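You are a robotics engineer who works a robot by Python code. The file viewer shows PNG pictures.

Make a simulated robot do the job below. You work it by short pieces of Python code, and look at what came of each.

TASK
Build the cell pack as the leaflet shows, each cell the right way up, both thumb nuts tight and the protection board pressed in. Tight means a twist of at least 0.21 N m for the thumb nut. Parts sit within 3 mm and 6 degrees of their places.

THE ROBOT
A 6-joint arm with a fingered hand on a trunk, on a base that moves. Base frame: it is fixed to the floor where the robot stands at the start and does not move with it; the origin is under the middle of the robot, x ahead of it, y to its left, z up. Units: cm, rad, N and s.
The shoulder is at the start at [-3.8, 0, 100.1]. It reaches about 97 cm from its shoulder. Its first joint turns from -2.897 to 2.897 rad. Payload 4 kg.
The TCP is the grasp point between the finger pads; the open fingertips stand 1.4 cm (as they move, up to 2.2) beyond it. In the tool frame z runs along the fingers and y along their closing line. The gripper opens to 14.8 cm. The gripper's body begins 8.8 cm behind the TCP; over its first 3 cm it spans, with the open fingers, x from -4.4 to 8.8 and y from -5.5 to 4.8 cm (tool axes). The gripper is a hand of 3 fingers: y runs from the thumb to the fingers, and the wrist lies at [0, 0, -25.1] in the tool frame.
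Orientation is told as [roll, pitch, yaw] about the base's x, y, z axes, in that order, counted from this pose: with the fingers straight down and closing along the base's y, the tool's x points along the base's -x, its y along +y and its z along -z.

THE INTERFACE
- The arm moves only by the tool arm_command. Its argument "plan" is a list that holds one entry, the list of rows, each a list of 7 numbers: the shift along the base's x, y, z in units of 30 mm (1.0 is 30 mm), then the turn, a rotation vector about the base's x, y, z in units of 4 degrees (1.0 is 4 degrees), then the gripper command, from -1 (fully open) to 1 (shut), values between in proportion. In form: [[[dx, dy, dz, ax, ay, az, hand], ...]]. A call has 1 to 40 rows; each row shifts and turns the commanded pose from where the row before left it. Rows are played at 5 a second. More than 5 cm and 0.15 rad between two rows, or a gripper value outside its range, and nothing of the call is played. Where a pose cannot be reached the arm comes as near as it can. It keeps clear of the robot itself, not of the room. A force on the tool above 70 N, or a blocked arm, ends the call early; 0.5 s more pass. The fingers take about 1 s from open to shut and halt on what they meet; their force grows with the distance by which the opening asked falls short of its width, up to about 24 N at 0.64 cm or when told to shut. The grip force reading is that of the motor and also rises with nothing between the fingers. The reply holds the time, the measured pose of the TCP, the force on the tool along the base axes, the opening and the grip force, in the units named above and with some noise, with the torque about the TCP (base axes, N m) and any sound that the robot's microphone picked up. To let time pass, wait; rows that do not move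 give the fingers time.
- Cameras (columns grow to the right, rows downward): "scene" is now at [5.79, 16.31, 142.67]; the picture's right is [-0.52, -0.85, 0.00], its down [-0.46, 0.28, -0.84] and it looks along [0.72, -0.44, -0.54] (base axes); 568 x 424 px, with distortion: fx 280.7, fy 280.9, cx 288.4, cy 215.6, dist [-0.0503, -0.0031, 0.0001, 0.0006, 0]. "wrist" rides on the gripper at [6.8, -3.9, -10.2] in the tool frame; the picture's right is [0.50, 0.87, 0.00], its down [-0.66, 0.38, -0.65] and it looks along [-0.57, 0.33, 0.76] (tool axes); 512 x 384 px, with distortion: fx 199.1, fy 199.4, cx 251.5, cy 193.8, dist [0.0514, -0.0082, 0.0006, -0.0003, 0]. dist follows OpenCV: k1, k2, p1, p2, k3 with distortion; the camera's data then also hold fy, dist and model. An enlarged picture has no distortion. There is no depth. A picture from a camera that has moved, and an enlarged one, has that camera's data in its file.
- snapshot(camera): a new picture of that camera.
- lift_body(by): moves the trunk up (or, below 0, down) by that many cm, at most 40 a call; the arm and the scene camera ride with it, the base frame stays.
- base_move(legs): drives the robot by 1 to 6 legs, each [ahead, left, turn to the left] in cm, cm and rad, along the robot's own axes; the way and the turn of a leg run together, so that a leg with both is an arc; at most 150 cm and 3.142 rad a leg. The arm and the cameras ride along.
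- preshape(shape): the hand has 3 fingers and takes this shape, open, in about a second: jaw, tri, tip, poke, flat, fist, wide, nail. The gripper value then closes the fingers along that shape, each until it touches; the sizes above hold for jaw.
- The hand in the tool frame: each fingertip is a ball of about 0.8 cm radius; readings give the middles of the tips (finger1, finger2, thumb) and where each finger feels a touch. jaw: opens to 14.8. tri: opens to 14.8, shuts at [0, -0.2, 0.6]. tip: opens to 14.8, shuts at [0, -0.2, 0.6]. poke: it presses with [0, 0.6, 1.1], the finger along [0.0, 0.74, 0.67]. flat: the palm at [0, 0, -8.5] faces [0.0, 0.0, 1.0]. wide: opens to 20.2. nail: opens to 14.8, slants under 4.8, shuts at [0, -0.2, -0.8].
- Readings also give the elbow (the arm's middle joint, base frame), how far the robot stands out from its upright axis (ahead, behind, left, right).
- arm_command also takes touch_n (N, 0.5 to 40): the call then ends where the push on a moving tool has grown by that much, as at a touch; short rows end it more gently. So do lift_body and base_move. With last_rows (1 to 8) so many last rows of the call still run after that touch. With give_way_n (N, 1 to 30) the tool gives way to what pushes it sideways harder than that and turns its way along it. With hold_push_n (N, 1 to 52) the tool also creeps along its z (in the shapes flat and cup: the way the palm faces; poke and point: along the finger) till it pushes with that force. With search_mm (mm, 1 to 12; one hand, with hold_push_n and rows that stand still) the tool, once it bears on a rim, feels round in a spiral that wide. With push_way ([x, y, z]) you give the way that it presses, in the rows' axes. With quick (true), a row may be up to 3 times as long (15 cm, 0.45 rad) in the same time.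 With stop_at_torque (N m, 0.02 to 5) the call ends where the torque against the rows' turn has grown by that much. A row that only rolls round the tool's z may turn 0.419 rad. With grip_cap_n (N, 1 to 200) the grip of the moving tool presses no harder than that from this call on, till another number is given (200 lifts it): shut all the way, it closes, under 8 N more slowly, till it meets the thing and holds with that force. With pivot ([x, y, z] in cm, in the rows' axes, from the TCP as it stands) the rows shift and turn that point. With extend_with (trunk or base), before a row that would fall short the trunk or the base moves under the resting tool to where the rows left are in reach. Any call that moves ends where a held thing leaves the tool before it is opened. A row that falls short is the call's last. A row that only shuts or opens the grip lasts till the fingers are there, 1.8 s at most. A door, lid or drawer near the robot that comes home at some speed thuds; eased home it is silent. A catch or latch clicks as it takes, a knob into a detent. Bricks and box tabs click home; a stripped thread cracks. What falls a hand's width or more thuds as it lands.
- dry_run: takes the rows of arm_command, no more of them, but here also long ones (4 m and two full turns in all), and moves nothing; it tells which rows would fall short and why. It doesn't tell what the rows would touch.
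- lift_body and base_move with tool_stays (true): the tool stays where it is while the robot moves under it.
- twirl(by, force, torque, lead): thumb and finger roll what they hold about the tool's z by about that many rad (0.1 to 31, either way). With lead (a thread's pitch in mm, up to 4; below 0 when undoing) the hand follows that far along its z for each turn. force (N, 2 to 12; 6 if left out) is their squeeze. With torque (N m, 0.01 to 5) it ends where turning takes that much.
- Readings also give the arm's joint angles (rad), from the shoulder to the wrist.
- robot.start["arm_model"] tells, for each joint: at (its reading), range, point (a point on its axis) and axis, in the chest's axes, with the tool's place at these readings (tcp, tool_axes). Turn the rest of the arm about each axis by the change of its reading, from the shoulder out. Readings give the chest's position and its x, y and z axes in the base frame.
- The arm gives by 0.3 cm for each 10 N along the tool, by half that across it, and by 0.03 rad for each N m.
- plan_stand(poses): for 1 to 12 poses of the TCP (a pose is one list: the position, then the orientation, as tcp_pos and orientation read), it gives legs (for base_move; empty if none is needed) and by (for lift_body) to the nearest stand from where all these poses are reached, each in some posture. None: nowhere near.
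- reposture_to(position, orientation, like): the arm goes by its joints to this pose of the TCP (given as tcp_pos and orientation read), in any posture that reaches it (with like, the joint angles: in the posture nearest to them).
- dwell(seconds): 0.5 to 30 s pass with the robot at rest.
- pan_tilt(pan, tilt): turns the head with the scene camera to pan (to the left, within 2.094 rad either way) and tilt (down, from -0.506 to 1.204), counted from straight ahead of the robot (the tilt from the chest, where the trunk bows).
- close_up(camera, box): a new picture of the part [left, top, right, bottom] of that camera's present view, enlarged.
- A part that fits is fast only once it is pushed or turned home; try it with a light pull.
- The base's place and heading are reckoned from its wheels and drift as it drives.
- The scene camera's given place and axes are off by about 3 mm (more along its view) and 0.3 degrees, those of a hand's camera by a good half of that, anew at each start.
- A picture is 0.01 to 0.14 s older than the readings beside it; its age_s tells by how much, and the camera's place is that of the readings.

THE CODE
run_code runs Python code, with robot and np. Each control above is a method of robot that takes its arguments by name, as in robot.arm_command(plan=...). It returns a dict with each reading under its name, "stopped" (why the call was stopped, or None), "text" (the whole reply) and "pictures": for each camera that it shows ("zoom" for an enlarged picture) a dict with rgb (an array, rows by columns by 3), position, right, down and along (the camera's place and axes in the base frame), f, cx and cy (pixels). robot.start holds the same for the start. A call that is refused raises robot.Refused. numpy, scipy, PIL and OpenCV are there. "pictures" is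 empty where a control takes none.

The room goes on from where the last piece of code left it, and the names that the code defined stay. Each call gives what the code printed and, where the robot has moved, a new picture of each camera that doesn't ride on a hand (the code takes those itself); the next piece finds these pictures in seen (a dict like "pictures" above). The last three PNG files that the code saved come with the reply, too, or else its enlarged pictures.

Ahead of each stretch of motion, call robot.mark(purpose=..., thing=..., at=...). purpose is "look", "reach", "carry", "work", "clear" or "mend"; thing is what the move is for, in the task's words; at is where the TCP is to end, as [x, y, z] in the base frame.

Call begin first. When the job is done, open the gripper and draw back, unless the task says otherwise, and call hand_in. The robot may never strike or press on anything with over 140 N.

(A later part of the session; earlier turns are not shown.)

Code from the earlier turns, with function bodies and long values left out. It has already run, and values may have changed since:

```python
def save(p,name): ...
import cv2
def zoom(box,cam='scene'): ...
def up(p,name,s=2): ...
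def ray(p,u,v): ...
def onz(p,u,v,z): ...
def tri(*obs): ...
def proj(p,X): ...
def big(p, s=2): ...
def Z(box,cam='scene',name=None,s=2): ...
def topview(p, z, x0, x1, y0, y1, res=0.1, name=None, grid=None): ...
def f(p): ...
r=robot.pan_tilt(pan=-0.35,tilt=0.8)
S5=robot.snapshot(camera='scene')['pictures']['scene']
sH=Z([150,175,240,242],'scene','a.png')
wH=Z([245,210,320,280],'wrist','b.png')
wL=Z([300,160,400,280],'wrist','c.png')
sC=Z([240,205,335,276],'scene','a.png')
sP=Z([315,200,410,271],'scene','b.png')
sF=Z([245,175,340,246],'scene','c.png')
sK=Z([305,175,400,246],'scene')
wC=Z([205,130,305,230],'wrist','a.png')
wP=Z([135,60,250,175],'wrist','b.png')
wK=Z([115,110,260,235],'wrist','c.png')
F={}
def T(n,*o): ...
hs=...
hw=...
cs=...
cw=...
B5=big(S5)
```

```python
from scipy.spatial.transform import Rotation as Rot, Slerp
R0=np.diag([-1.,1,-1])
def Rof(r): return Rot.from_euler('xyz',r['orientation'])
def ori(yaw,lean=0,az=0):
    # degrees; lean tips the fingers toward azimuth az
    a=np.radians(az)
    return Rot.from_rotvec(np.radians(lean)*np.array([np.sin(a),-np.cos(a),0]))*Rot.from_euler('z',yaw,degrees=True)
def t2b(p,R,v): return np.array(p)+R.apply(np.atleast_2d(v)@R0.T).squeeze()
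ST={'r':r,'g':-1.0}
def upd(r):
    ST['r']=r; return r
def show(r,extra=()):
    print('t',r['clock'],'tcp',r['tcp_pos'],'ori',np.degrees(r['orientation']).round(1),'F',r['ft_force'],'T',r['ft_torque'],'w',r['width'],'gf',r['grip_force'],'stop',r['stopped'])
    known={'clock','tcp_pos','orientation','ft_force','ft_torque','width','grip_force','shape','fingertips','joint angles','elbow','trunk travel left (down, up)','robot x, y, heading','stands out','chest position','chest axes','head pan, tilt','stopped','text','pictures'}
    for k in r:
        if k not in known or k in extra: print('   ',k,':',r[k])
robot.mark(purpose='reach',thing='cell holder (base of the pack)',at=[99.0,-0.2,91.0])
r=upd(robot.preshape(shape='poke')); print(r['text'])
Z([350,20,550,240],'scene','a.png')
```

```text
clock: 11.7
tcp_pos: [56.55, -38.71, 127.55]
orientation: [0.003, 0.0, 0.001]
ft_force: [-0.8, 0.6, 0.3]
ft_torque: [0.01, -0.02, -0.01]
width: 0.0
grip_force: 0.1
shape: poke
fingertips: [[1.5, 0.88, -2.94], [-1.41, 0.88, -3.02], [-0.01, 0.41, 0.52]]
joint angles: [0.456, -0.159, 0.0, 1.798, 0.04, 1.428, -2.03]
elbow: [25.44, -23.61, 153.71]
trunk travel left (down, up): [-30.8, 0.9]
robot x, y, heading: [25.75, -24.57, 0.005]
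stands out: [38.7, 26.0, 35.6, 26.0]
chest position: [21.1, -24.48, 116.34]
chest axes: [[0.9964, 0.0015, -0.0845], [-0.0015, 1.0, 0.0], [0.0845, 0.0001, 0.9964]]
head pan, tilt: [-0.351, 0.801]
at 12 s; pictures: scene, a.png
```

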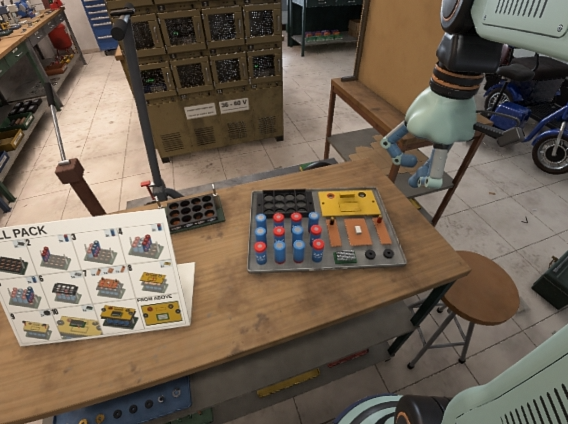

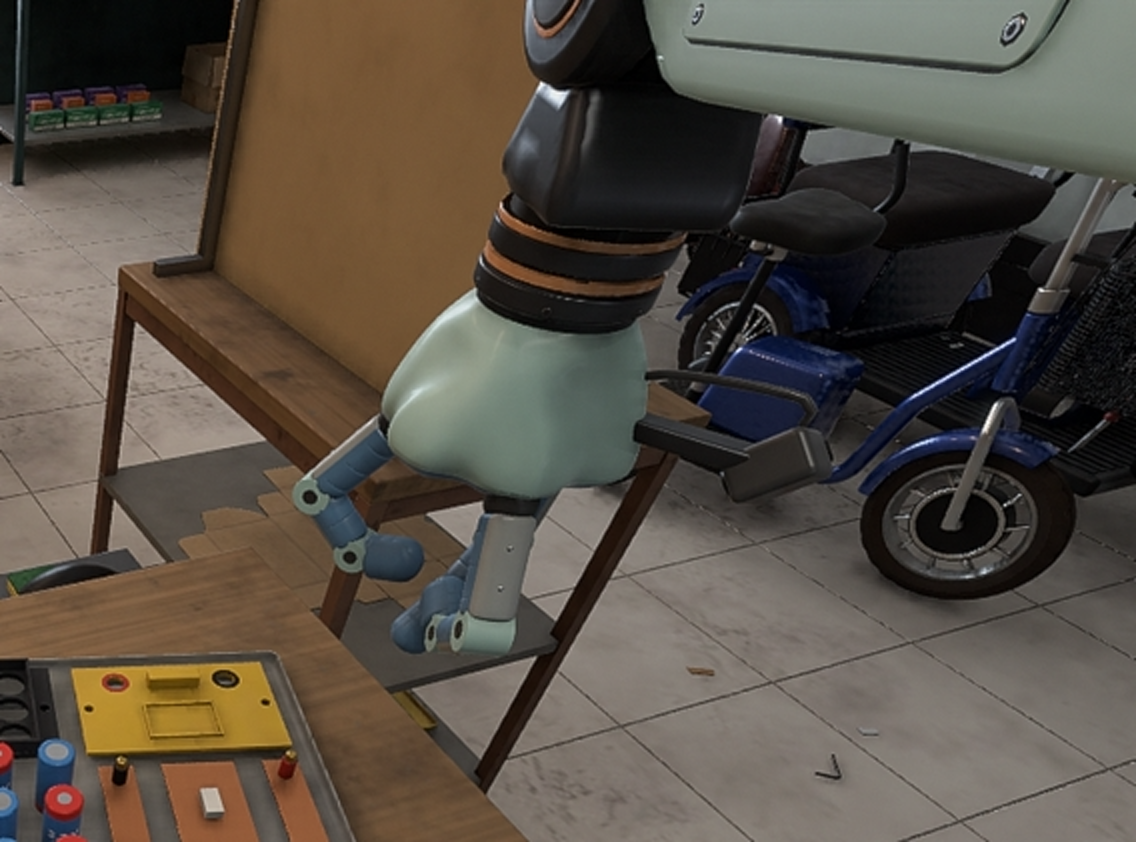

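```python
AM=robot.start['arm_model']
def fk(r):
    q=np.array(r['joint angles'])-np.array(AM['at'])
    Rm=np.eye(3); t=np.zeros(3); pts=[];axs=[]
    for i in range(7):
        p=np.array(AM['point'][i],float); a=np.array(AM['axis'][i],float)
        pts.append(Rm@p+t); axs.append(Rm@a)
        if np.linalg.norm(a)>0:
            Ri=Rot.from_rotvec(a/np.linalg.norm(a)*q[i]).as_matrix()
            t=Rm@(p-Ri@p)+t; Rm=Rm@Ri
    C=np.array(r['chest axes']).T; c=np.array(r['chest position'])
    return np.array([C@p+c for p in pts]),np.array([C@a for a in axs]),C@(Rm@np.array(AM['tcp'])+t)+c
P,A,tc=fk(ST['r']); print(P,tc)
o,d=ray(B5,893,12)
M=np.array([d,-A[5]]).T; s=np.linalg.lstsq(M,P[5]-o,rcond=None)[0]; print('cap offset',s,o+s[0]*d,P[5]+s[1]*A[5])
def plan_rows(wps,v=3.6,w=0.11,blend=4.0,start=None,ease=(True,True),acc=1.2,vend=None):
    """wps: list of (pos,Rot or None,grip or None). Returns rows; corners are rounded, speed eased."""
    r=start or ST['r']
    Ps=[np.array(r['tcp_pos'],float)];Rs=[Rof(r)];Gs=[ST['g']]
    for wp in wps:
        p,R,g=(list(wp)+[None,None])[:3]
        Ps.append(np.array(p,float));Rs.append(R if R is not None else Rs[-1]);Gs.append(g if g is not None else Gs[-1])
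    n=len(Ps)-1
    # unwrapped rotation vector increments per segment
    seg=[]
    for i in range(n):
        dp=Ps[i+1]-Ps[i]; dr=(Rs[i+1]*Rs[i].inv()).as_rotvec()
        L=max(np.linalg.norm(dp),np.linalg.norm(dr)*v/w,1e-3); seg.append((dp,dr,L))
    cum=np.r_[0,np.cumsum([s[2] for s in seg])]
    bl=blend if np.ndim(blend) else [blend]*(n-1)
    def fr(s):
        # progress of each segment, with overlap at corners
        f=np.zeros(n)
        for i in range(n):
            a,b=cum[i],cum[i+1]
            b0=min(bl[i-1],seg[i][2]/2,seg[i-1][2]/2) if i>0 else 0
            b1=min(bl[i],seg[i][2]/2,seg[i+1][2]/2) if i<n-1 else 0
            def ramp(x,h): return (0 if x<=-h else (x if x>=h else (x+h)**2/(4*h))) if h>0 else max(x,0)
            f[i]=(ramp(s-a,b0)-ramp(s-b,b1))/(b-a)
        return np.clip(f,0,1)
    Ltot=cum[-1]
    ve=vend if vend is not None else acc/2
    N=1
    while True:
        k=np.arange(N)
        sp=np.minimum(np.minimum(v,acc*(k+0.6) if ease[0] else v),ve+acc*(N-1-k) if ease[1] else v)*np.ones(N)
        if sp.sum()>=Ltot: break
        N+=1
    ss=np.cumsum(sp)*Ltot/sp.sum()
    rows=[];pp=Ps[0];Rp=Rs[0];poses=[]
    for s in ss:
        f=fr(s); p=Ps[0]+sum(f[i]*seg[i][0] for i in range(n)); R=Rs[0]
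        for i in range(n): R=Rot.from_rotvec(f[i]*seg[i][1])*R
        g=Gs[0]+sum(f[i]*(Gs[i+1]-Gs[i]) for i in range(n))
        rows.append(list((p-pp)/3)+list(np.degrees((R*Rp.inv()).as_rotvec())/4)+[float(np.clip(g,-1,1))]); pp=p;Rp=R;poses.append(p)
    return [[float(x) for x in row] for row in rows]
def play(rows,quiet=False,**kw):
    r=upd(robot.arm_command(plan=[rows],**kw)); ST['g']=rows[-1][6]
    if not quiet: show(r)
    return r
def go(wps,v=3.6,w=0.11,blend=4.0,hold=0,vend=None,acc=1.2,dry=False,quiet=False,**kw):
    rows=plan_rows(wps,v,w,blend,vend=vend,acc=acc)
    rows+=[[0]*6+[rows[-1][6]]]*hold
    if dry:
        print(len(rows),robot.dry_run(plan=[rows])['text']); return rows
    return play(rows,quiet=quiet,**kw)
ST['g']=1.0
Rh=ori(90,24,8)
tip=np.array([-0.01,0.41,0.52])
def tcp_for(ball,R): return np.array(ball)-t2b([0,0,0],R,tip)
hov=tcp_for([98.9,-0.2,94.5],Rh); print(hov)
rows=go([([88,-9,108],ori(80,22,8)),(hov,Rh),(tcp_for([98.9,-0.2,90.55],Rh),Rh)],dry=True)
```

```text
[[ 22.67 -24.48  99.4 ]
 [ 24.09 -24.48 116.09]
 [ 23.44 -23.69 127.27]
 [ 25.32 -23.52 153.68]
 [ 35.69 -28.47 155.86]
 [ 56.54 -38.78 152.47]
 [ 56.54 -38.76 145.48]] [ 56.54 -38.7  127.41]
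cap offset [40.9   4.15] [ 58.29 -35.01 151.74] [ 58.38 -35.05 152.48]
[99.07 -0.24 95.14]
23 every row is in reach
fingertips at the last pose, as now bent (base frame): [[97.0, -1.8, 93.5], [97.0, 1.2, 93.7], [98.9, -0.1, 90.6]]
at 12 s; pictures: scene
```

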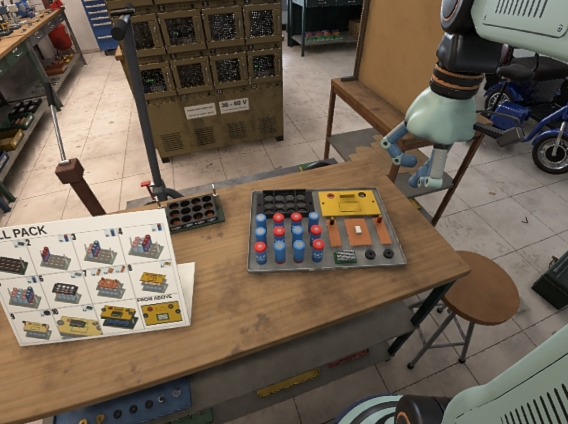

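```python
ST['g']=-1.0
r=go([([88,-9,108],ori(80,22,8)),(hov,Rh)],blend=8)
print(r['fingertips'],r['joint angles'],r['chest position'])
s=Z([150,165,240,232],'scene','a.png')
w=Z([160,110,360,300],'wrist','b.png')
b=t2b(r['tcp_pos'],Rof(r),np.array(r['fingertips'][2]));print(b,proj(s,b),proj(w,b),proj(w,F['h02']),proj(s,F['h02']))
```

```text
t 16.6 tcp [99.02, -0.15, 94.95] ori [-23.9  -3.2  90.6] F [0.6, 0.4, 0.1] T [0.03, 0.0, 0.02] w 0.0 gf 0.1 stop None
    joints allow a turn about the tool's z of : [5.585, -0.175]
[[1.74, 0.92, -3.25], [-1.68, 1.0, -3.18], [0.01, 0.04, 0.53]] [-0.34, 1.061, 0.0, 0.848, -0.161, 0.745, -2.71] [21.11, -24.48, 116.34]
[99.2  -0.13 94.45] [[581.82 554.36]] [[474.65 280.67]] [[545.67 211.74]] [[613.84 646.54]]
at 17 s; pictures: scene, a.png, b.png
```

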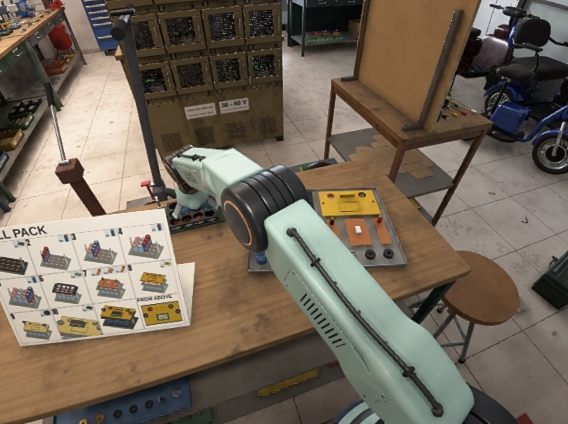

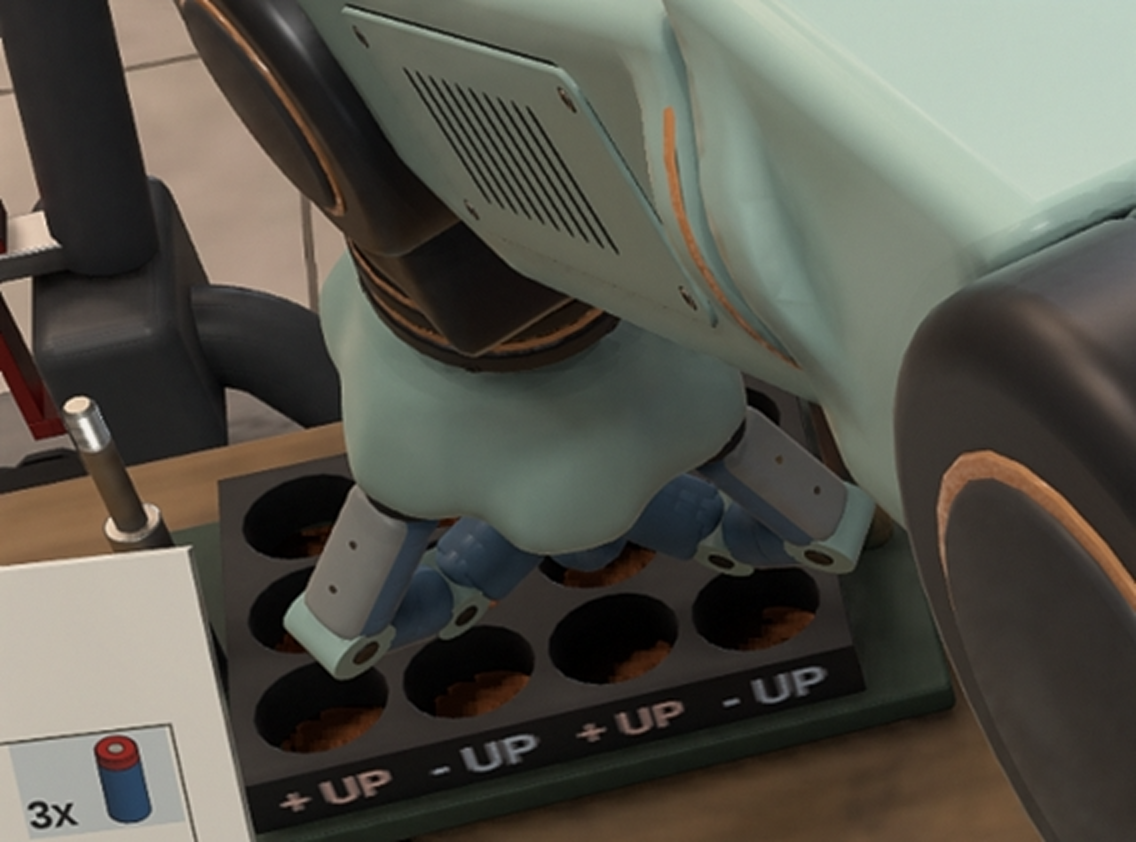

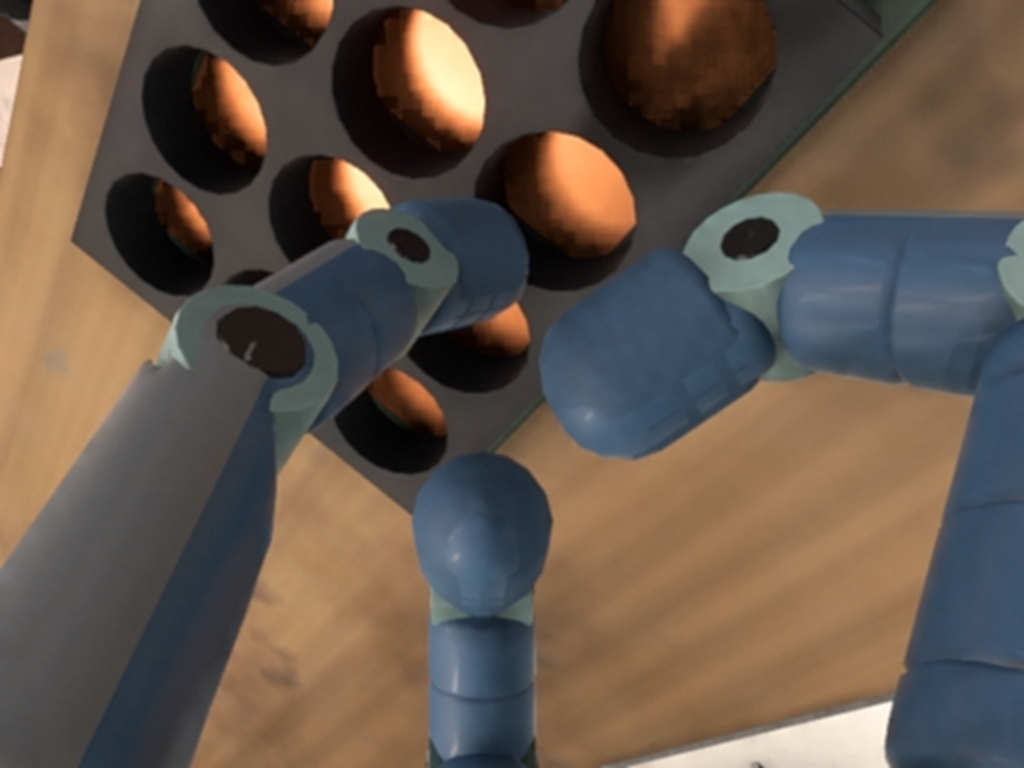

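```python
tip=np.array([0.0,0.04,0.53])
r=go([(tcp_for([98.8,-0.25,90.6],Rh),Rh)],v=1.2,touch_n=4)
if not r['stopped']:
    robot.mark(purpose='work',thing='cell holder: pull it within reach',at=list(tcp_for([96.5,-1.1,90.6],Rh)))
    r=go([(tcp_for([96.5,-1.1,90.6],Rh),Rh)],v=0.3,hold=2,touch_n=10)
s=Z([150,165,240,232],'scene','a.png')
w=Z([160,110,360,300],'wrist','b.png')
print(r['fingertips'])
```

```text
t 18.6 tcp [98.64, -0.4, 91.19] ori [-23.9  -3.2  90.6] F [-0.4, -0.2, 0.4] T [0.01, -0.04, -0.02] w 0.0 gf 0.2 stop None
    joints allow a turn about the tool's z of : [5.585, -0.175]
t 20.9 tcp [97.35, -0.72, 91.06] ori [-24.6  -3.5  90.8] F [9.1, 4.1, -0.1] T [0.02, -0.03, 0.05] w 0.0 gf 0.1 stop stopped in row 9: the force on the tool changed by as much as was asked; the commanded pose now lies on the row's line, as far along as the tool got
    touch : [None, None, [0.32, -0.04, 0.7]]
    joints allow a turn about the tool's z of : [5.585, -0.349]
    stopped in row 9 : the force on the tool changed by as much as was asked; the commanded pose now lies on the row's line, as far along as the tool got
[[1.74, 0.92, -3.25], [-1.68, 1.0, -3.18], [0.03, -0.46, 0.83]]
at 21 s; pictures: scene, a.png, b.png
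```

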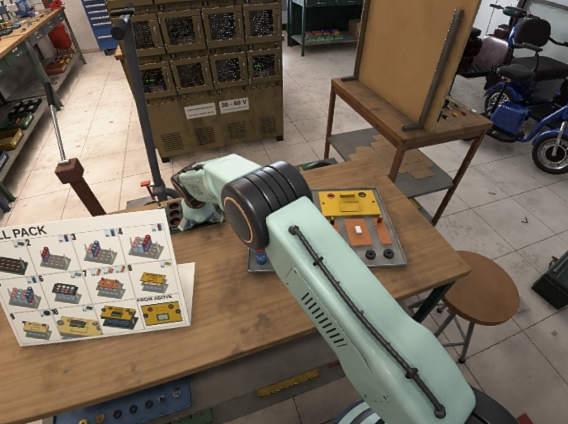

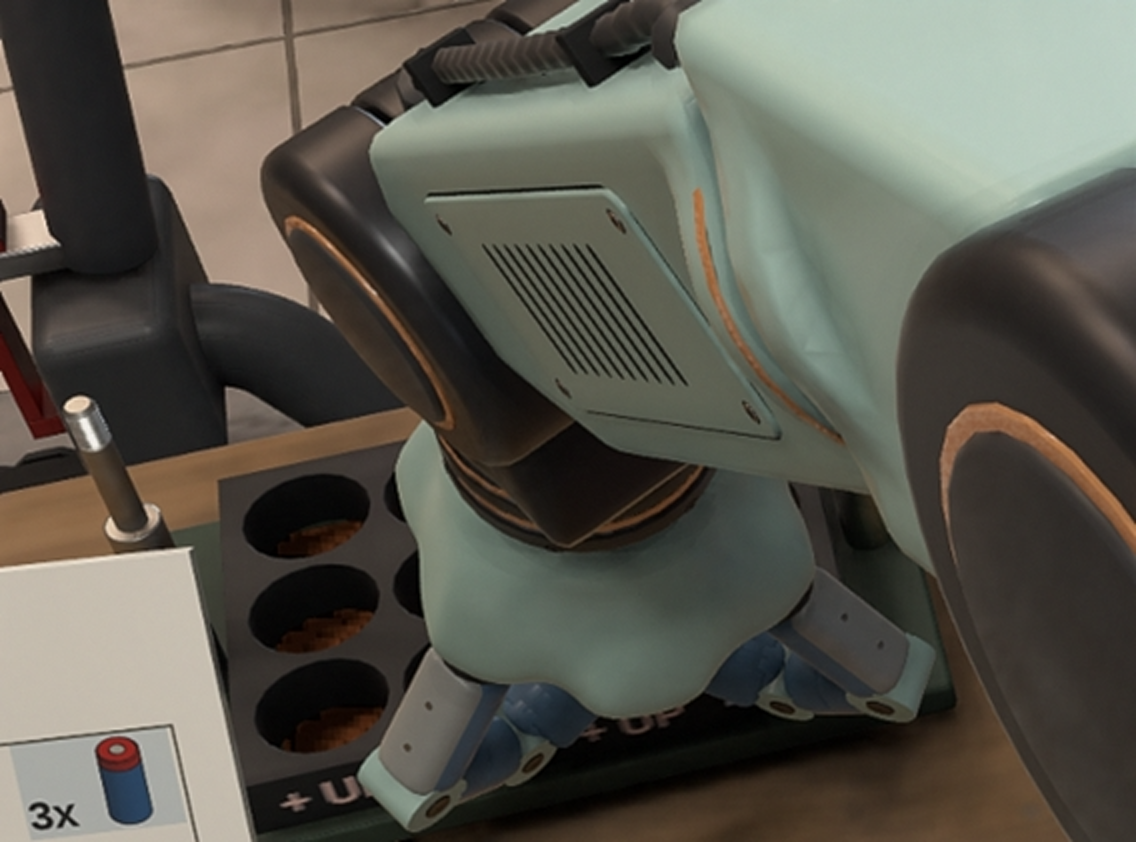

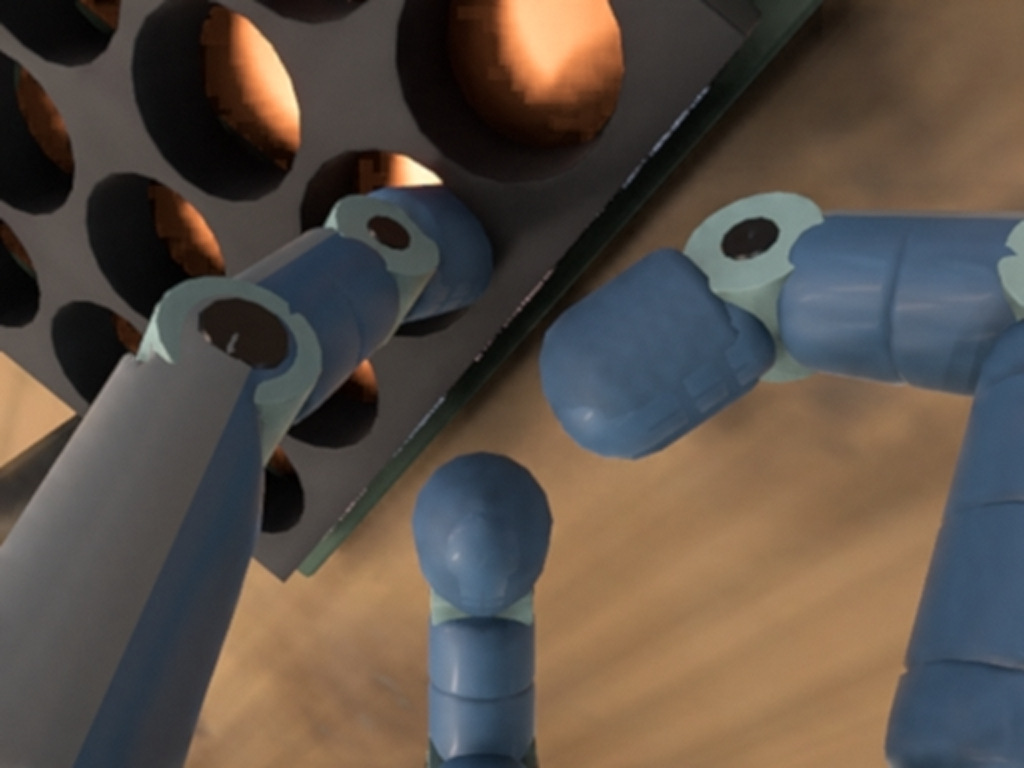

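```python
s_before=s
p=np.array(r['tcp_pos'])
r=go([(p+[-1.6,-0.5,0],Rh)],v=0.25,hold=2,touch_n=10)
s=Z([150,165,240,232],'scene','a.png')
print(r['fingertips'])
a=cv2.cvtColor(s_before['rgb'][380:560,40:200],cv2.COLOR_RGB2GRAY).astype(np.float32); b=cv2.cvtColor(s['rgb'][380:560,40:200],cv2.COLOR_RGB2GRAY).astype(np.float32)
print(cv2.phaseCorrelate(a,b))
```

```text
t 23.2 tcp [96.05, -1.25, 91.11] ori [-23.4  -3.2  91. ] F [11.7, 3.0, -0.9] T [0.02, -0.05, 0.01] w 0.0 gf 0.0 stop None
    mean force : [12.27, 3.68, -0.83]
    touch : [None, None, [0.22, 0.66, 0.13]]
    joints allow a turn about the tool's z of : [5.585, -0.349]
[[1.74, 0.92, -3.25], [-1.68, 1.0, -3.18], [-0.01, 0.22, 0.44]]
((-0.10773847803977787, -0.3961199006606222), 0.18684841738806832)
at 23 s; pictures: scene, a.png
```

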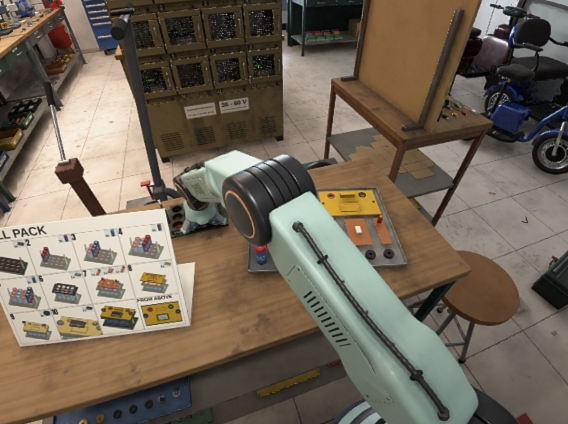

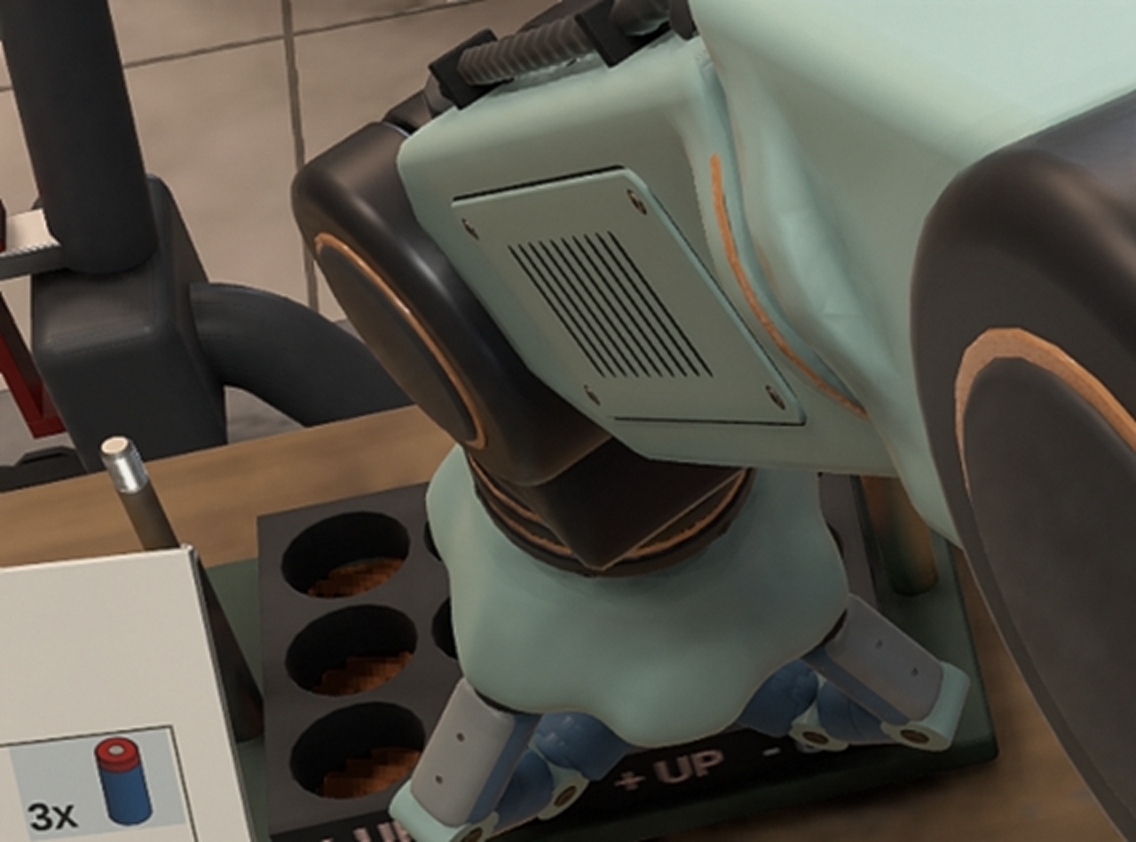

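```python
a=onz(s,346,554,91.2);b=onz(s,352,650,91.2);c=onz(s,360,750,91.2)
a0=onz(s_before,306,516,91.2);b0=onz(s_before,313,608,91.2);c0=onz(s_before,321,705,91.2)
print(a-a0,b-b0,c-c0, onz(s,997,735,89.4)-onz(s_before,952,686,89.4))
print('bench edge',onz(B5,600,634,88.6),onz(B5,0,838,88.6),onz(B5,941,541,88.6))
print('tray edge',onz(sC,90,740,89.6),onz(sC,132,0,89.6),onz(sF,84,210,89.6),onz(sF,47,840,89.6))
ball=t2b(r['tcp_pos'],Rof(r),np.array(r['fingertips'][2]));print(ball)
im=topview(S5,88.6,50,120,-70,20,0.08,None,5); save({'rgb':im},'a.png')
```

```text
[-1.91 -0.91  0.  ] [-1.96 -0.85  0.  ] [-1.97 -0.82  0.  ] [-2.16 -0.77  0.  ]
bench edge [ 57.42 -19.37  88.6 ] [56.15 49.67 88.6 ] [ 52.91 -70.82  88.6 ]
tray edge [ 75.58 -10.53  89.6 ] [100.03 -17.95  89.6 ] [106.17 -19.94  89.6 ] [ 82.96 -12.84  89.6 ]
[96.02 -1.21 90.62]
at 23 s; pictures: a.png
```

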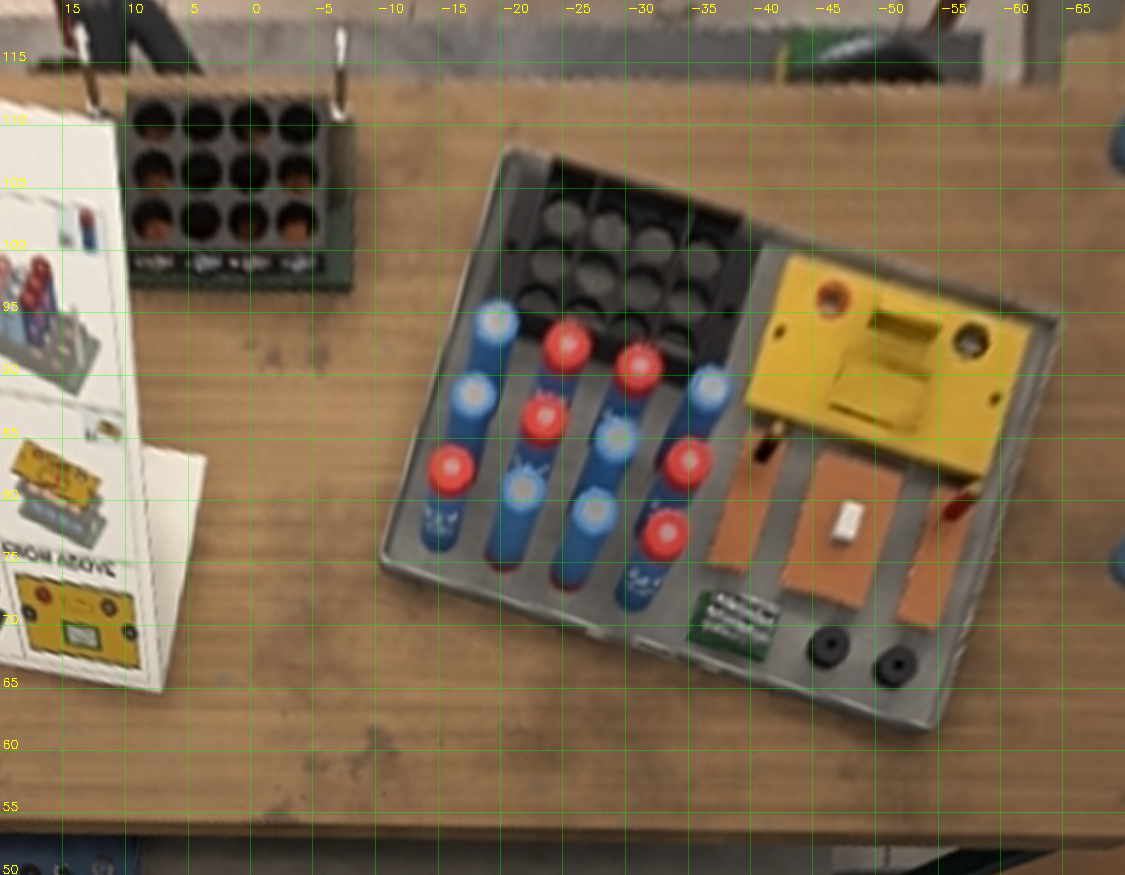

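```python
p=np.array(r['tcp_pos'])
tgt=p+[-8.6,-3.05,0.05]
robot.mark(purpose='work',thing='cell holder: pull it within reach',at=list(tgt))
r=go([(tgt,Rh)],v=0.7,acc=0.3,touch_n=12)
print(r['fingertips'])
s=Z([160,185,250,252],'scene','a.png')
w=Z([0,0,512,384],'wrist','b.png')
```

```text
t 27.6 tcp [87.6, -3.87, 91.15] ori [-24.   -3.6  90.8] F [12.4, 8.4, 0.0] T [0.01, -0.06, 0.04] w 0.0 gf 0.1 stop None
    touch : [None, None, [0.15, 0.2, 0.51]]
    joints allow a turn about the tool's z of : [5.411, -0.524]
[[1.74, 0.92, -3.25], [-1.68, 1.0, -3.18], [0.04, -0.16, 0.69]]
at 28 s; pictures: scene, a.png, b.png
```

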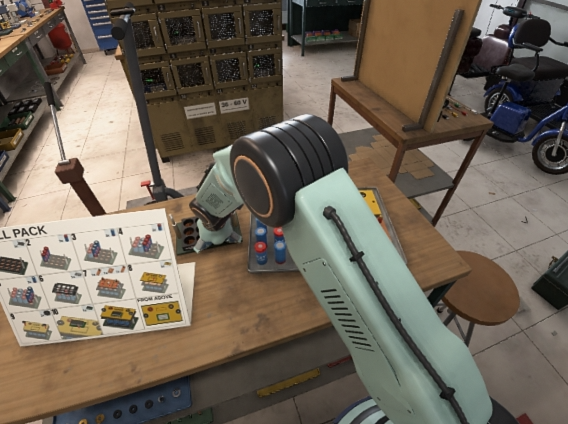

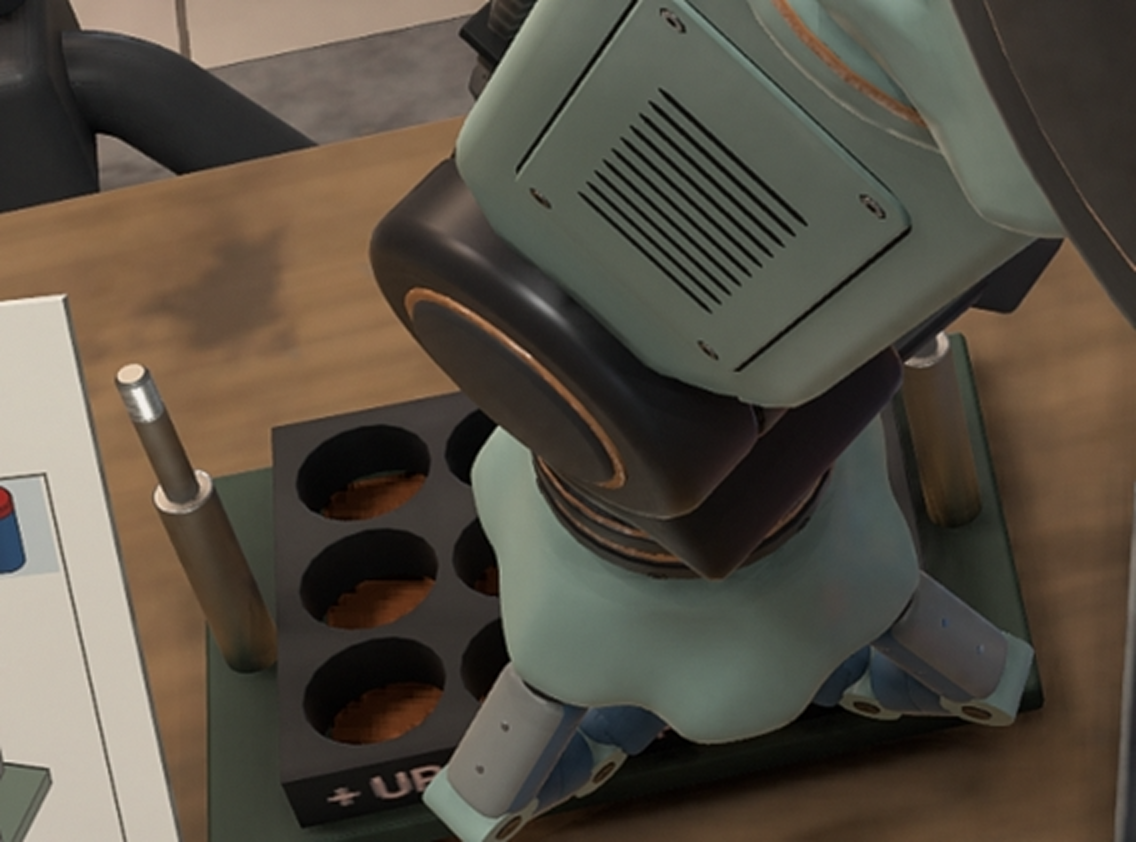

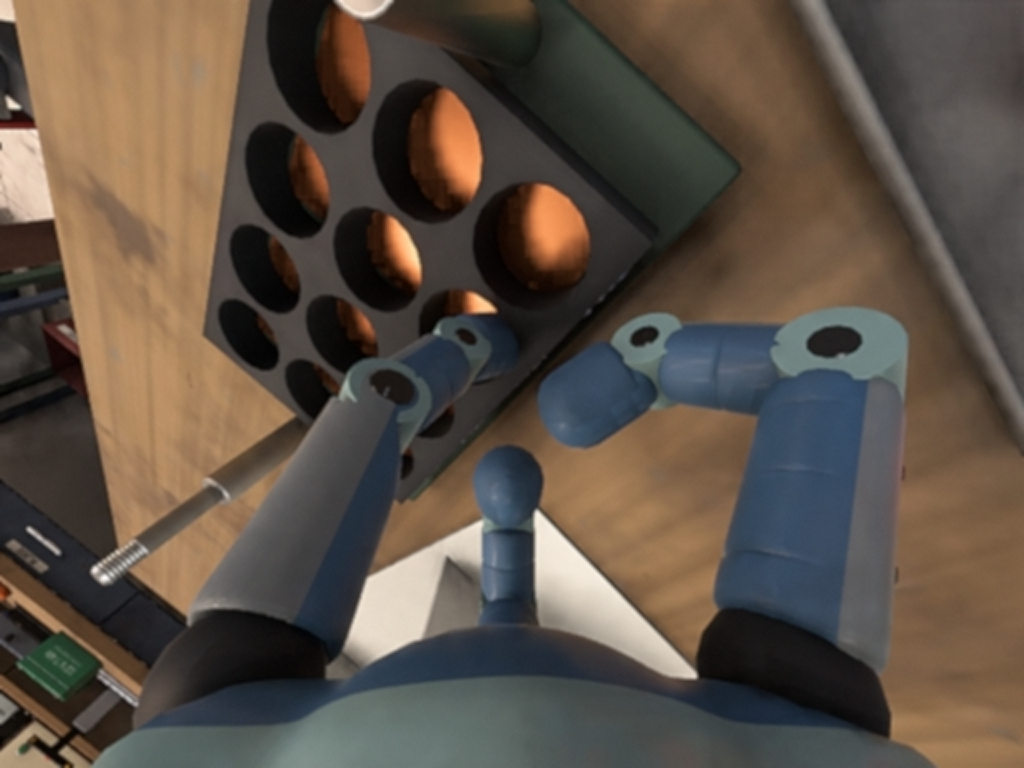

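```python
print('holes',onz(s,363,472,91.2),onz(s,369,578,91.2),onz(s,375,690,91.2))
print('FR corner',onz(s,1041,683,89.4),onz(w,738,168,89.4))
print('tray',onz(w,793,5,89.6),onz(w,1020,440,89.6))
print('FL corner',onz(w,412,499,89.4),'leaf foot',onz(w,535,510,88.7),onz(w,370,577,88.7))
print('holes w',onz(w,532,244,91.2),onz(w,427,152,91.2),onz(w,377,258,91.2),onz(w,248,335,91.2))
s=Z([160,215,250,282],'scene','a.png')
```

```text
holes [97.32  3.2  91.2 ] [93.61  3.45 91.2 ] [89.9  3.7 91.2]
FR corner [ 86.14 -11.59  89.4 ] [ 85.95 -11.35  89.4 ]
tray [ 87.27 -13.88  89.6 ] [ 76.39 -10.58  89.6 ]
FL corner [87.36  7.78 89.4 ] leaf foot [82.47  3.35 88.7 ] [86.4  19.73 88.7 ]
holes w [88.84 -7.51 91.2 ] [92.4 -7.7 91.2] [92.7  -4.12 91.2 ] [96.87  2.98 91.2 ]
at 28 s; pictures: a.png
```

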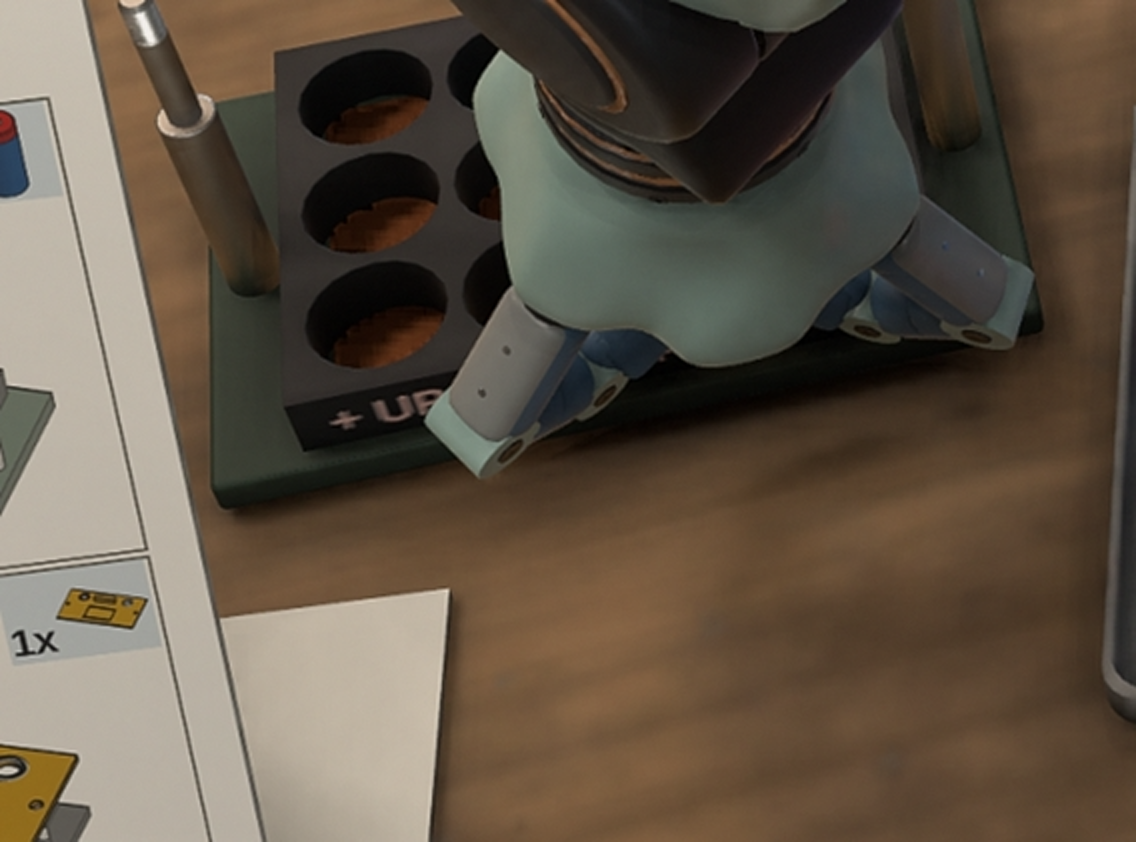

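```python
p=np.array(r['tcp_pos'])
r=go([(p+[-2.45,-0.55,0.0],Rh)],v=0.5,acc=0.3,touch_n=12)
print(r['fingertips'])
s=Z([160,215,250,282],'scene','a.png')
w=Z([0,0,512,384],'wrist','b.png')
```

```text
t 29.6 tcp [85.17, -4.73, 91.15] ori [-23.8  -3.   90.8] F [14.7, 2.5, 1.0] T [0.02, -0.07, -0.01] w 0.0 gf 0.0 stop None
    touch : [None, None, [0.07, 0.49, 0.41]]
    joints allow a turn about the tool's z of : [5.411, -0.524]
[[1.74, 0.92, -3.25], [-1.68, 1.0, -3.18], [0.03, 0.13, 0.59]]
at 30 s; pictures: scene, a.png, b.png
```

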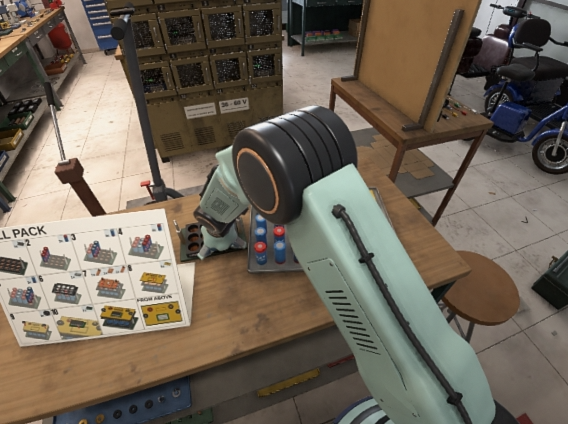

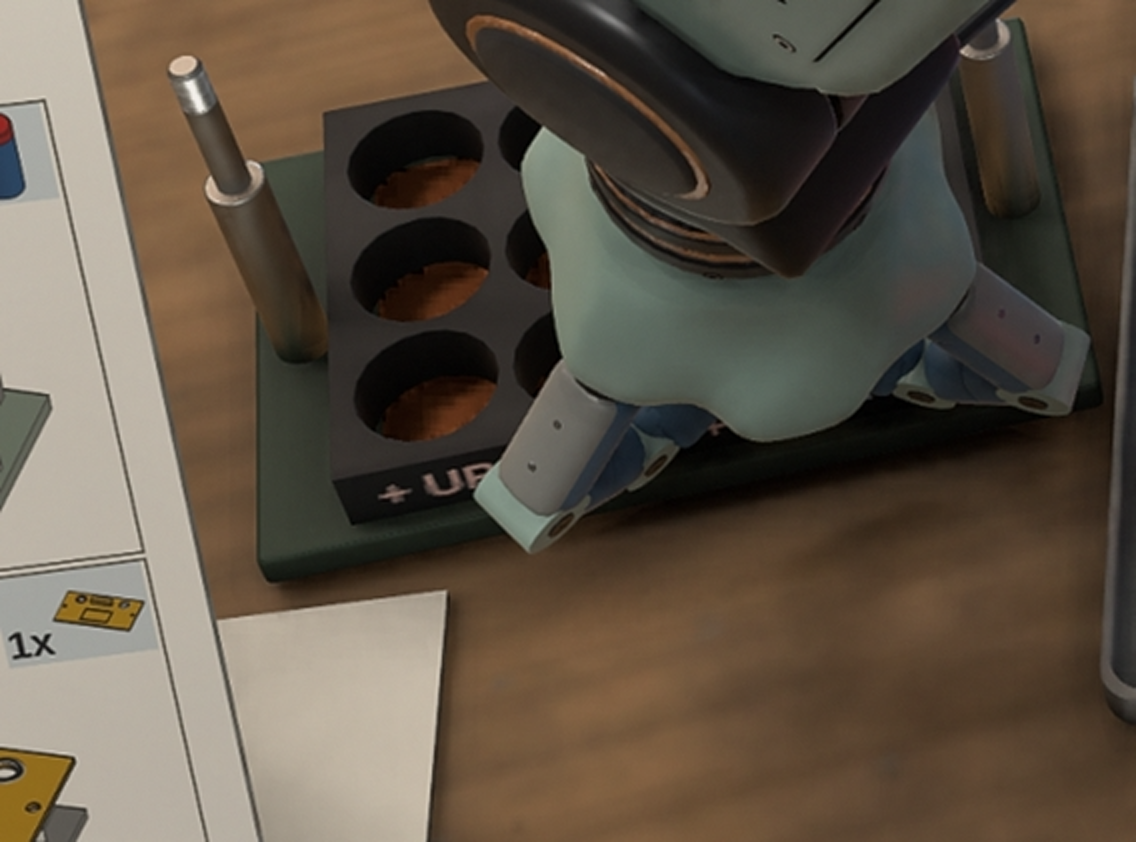

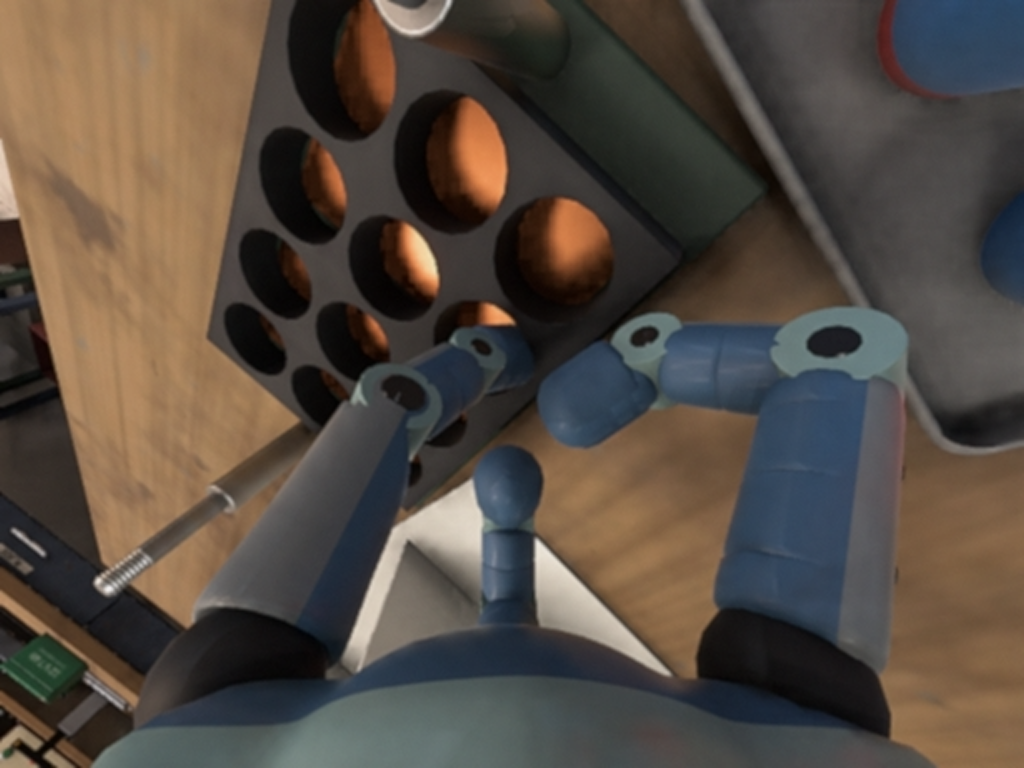

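```python
p=np.array(r['tcp_pos'])
robot.mark(purpose='clear',thing='cell holder',at=[70.3,-41,108])
r=go([(p+[1.0,0.25,0.3],Rh),(p+[1.3,0.2,8],Rh),([79,-16,109],ori(55,12,8)),([70.3,-41,108],ori(-2))],blend=[0.5,4,8])
robot.mark(purpose='reach',thing='first cell, plus up',at=[72,-30.5,108])
r=upd(robot.preshape(shape='tri')); ST['g']=-1.0
t0=r['clock']; print(r['chest position'],r['robot x, y, heading'])
r=upd(robot.base_move(legs=[[1.8,10.5,0]])); show(r); print(r['clock']-t0,r['chest position'],r['robot x, y, heading'],r['stands out'],r['trunk travel left (down, up)'])
W6=robot.snapshot(camera='wrist')['pictures']['wrist']; save(big(W6),'b.png')
```

```text
t 34.7 tcp [69.72, -41.17, 107.92] ori [ 0.9  0.1 -2. ] F [-0.5, -0.5, 0.6] T [0.0, 0.02, -0.01] w 0.0 gf 0.0 stop None
    joints allow a turn about the tool's z of : [4.887, -1.047]
[21.17, -24.48, 116.33] [25.75, -24.57, 0.005]
t 37.3 tcp [71.57, -30.64, 107.99] ori [ 0.9  0.1 -2. ] F [-0.4, 0.4, -0.7] T [0.0, -0.02, 0.03] w 14.77 gf 0.0 stop None
1.6999999999999957 [22.94, -14.08, 116.3] [27.16, -13.81, 0.001] [52.9, 26.0, 35.5, 26.0] [-30.8, 0.9]
at 37 s; pictures: scene, b.png
```

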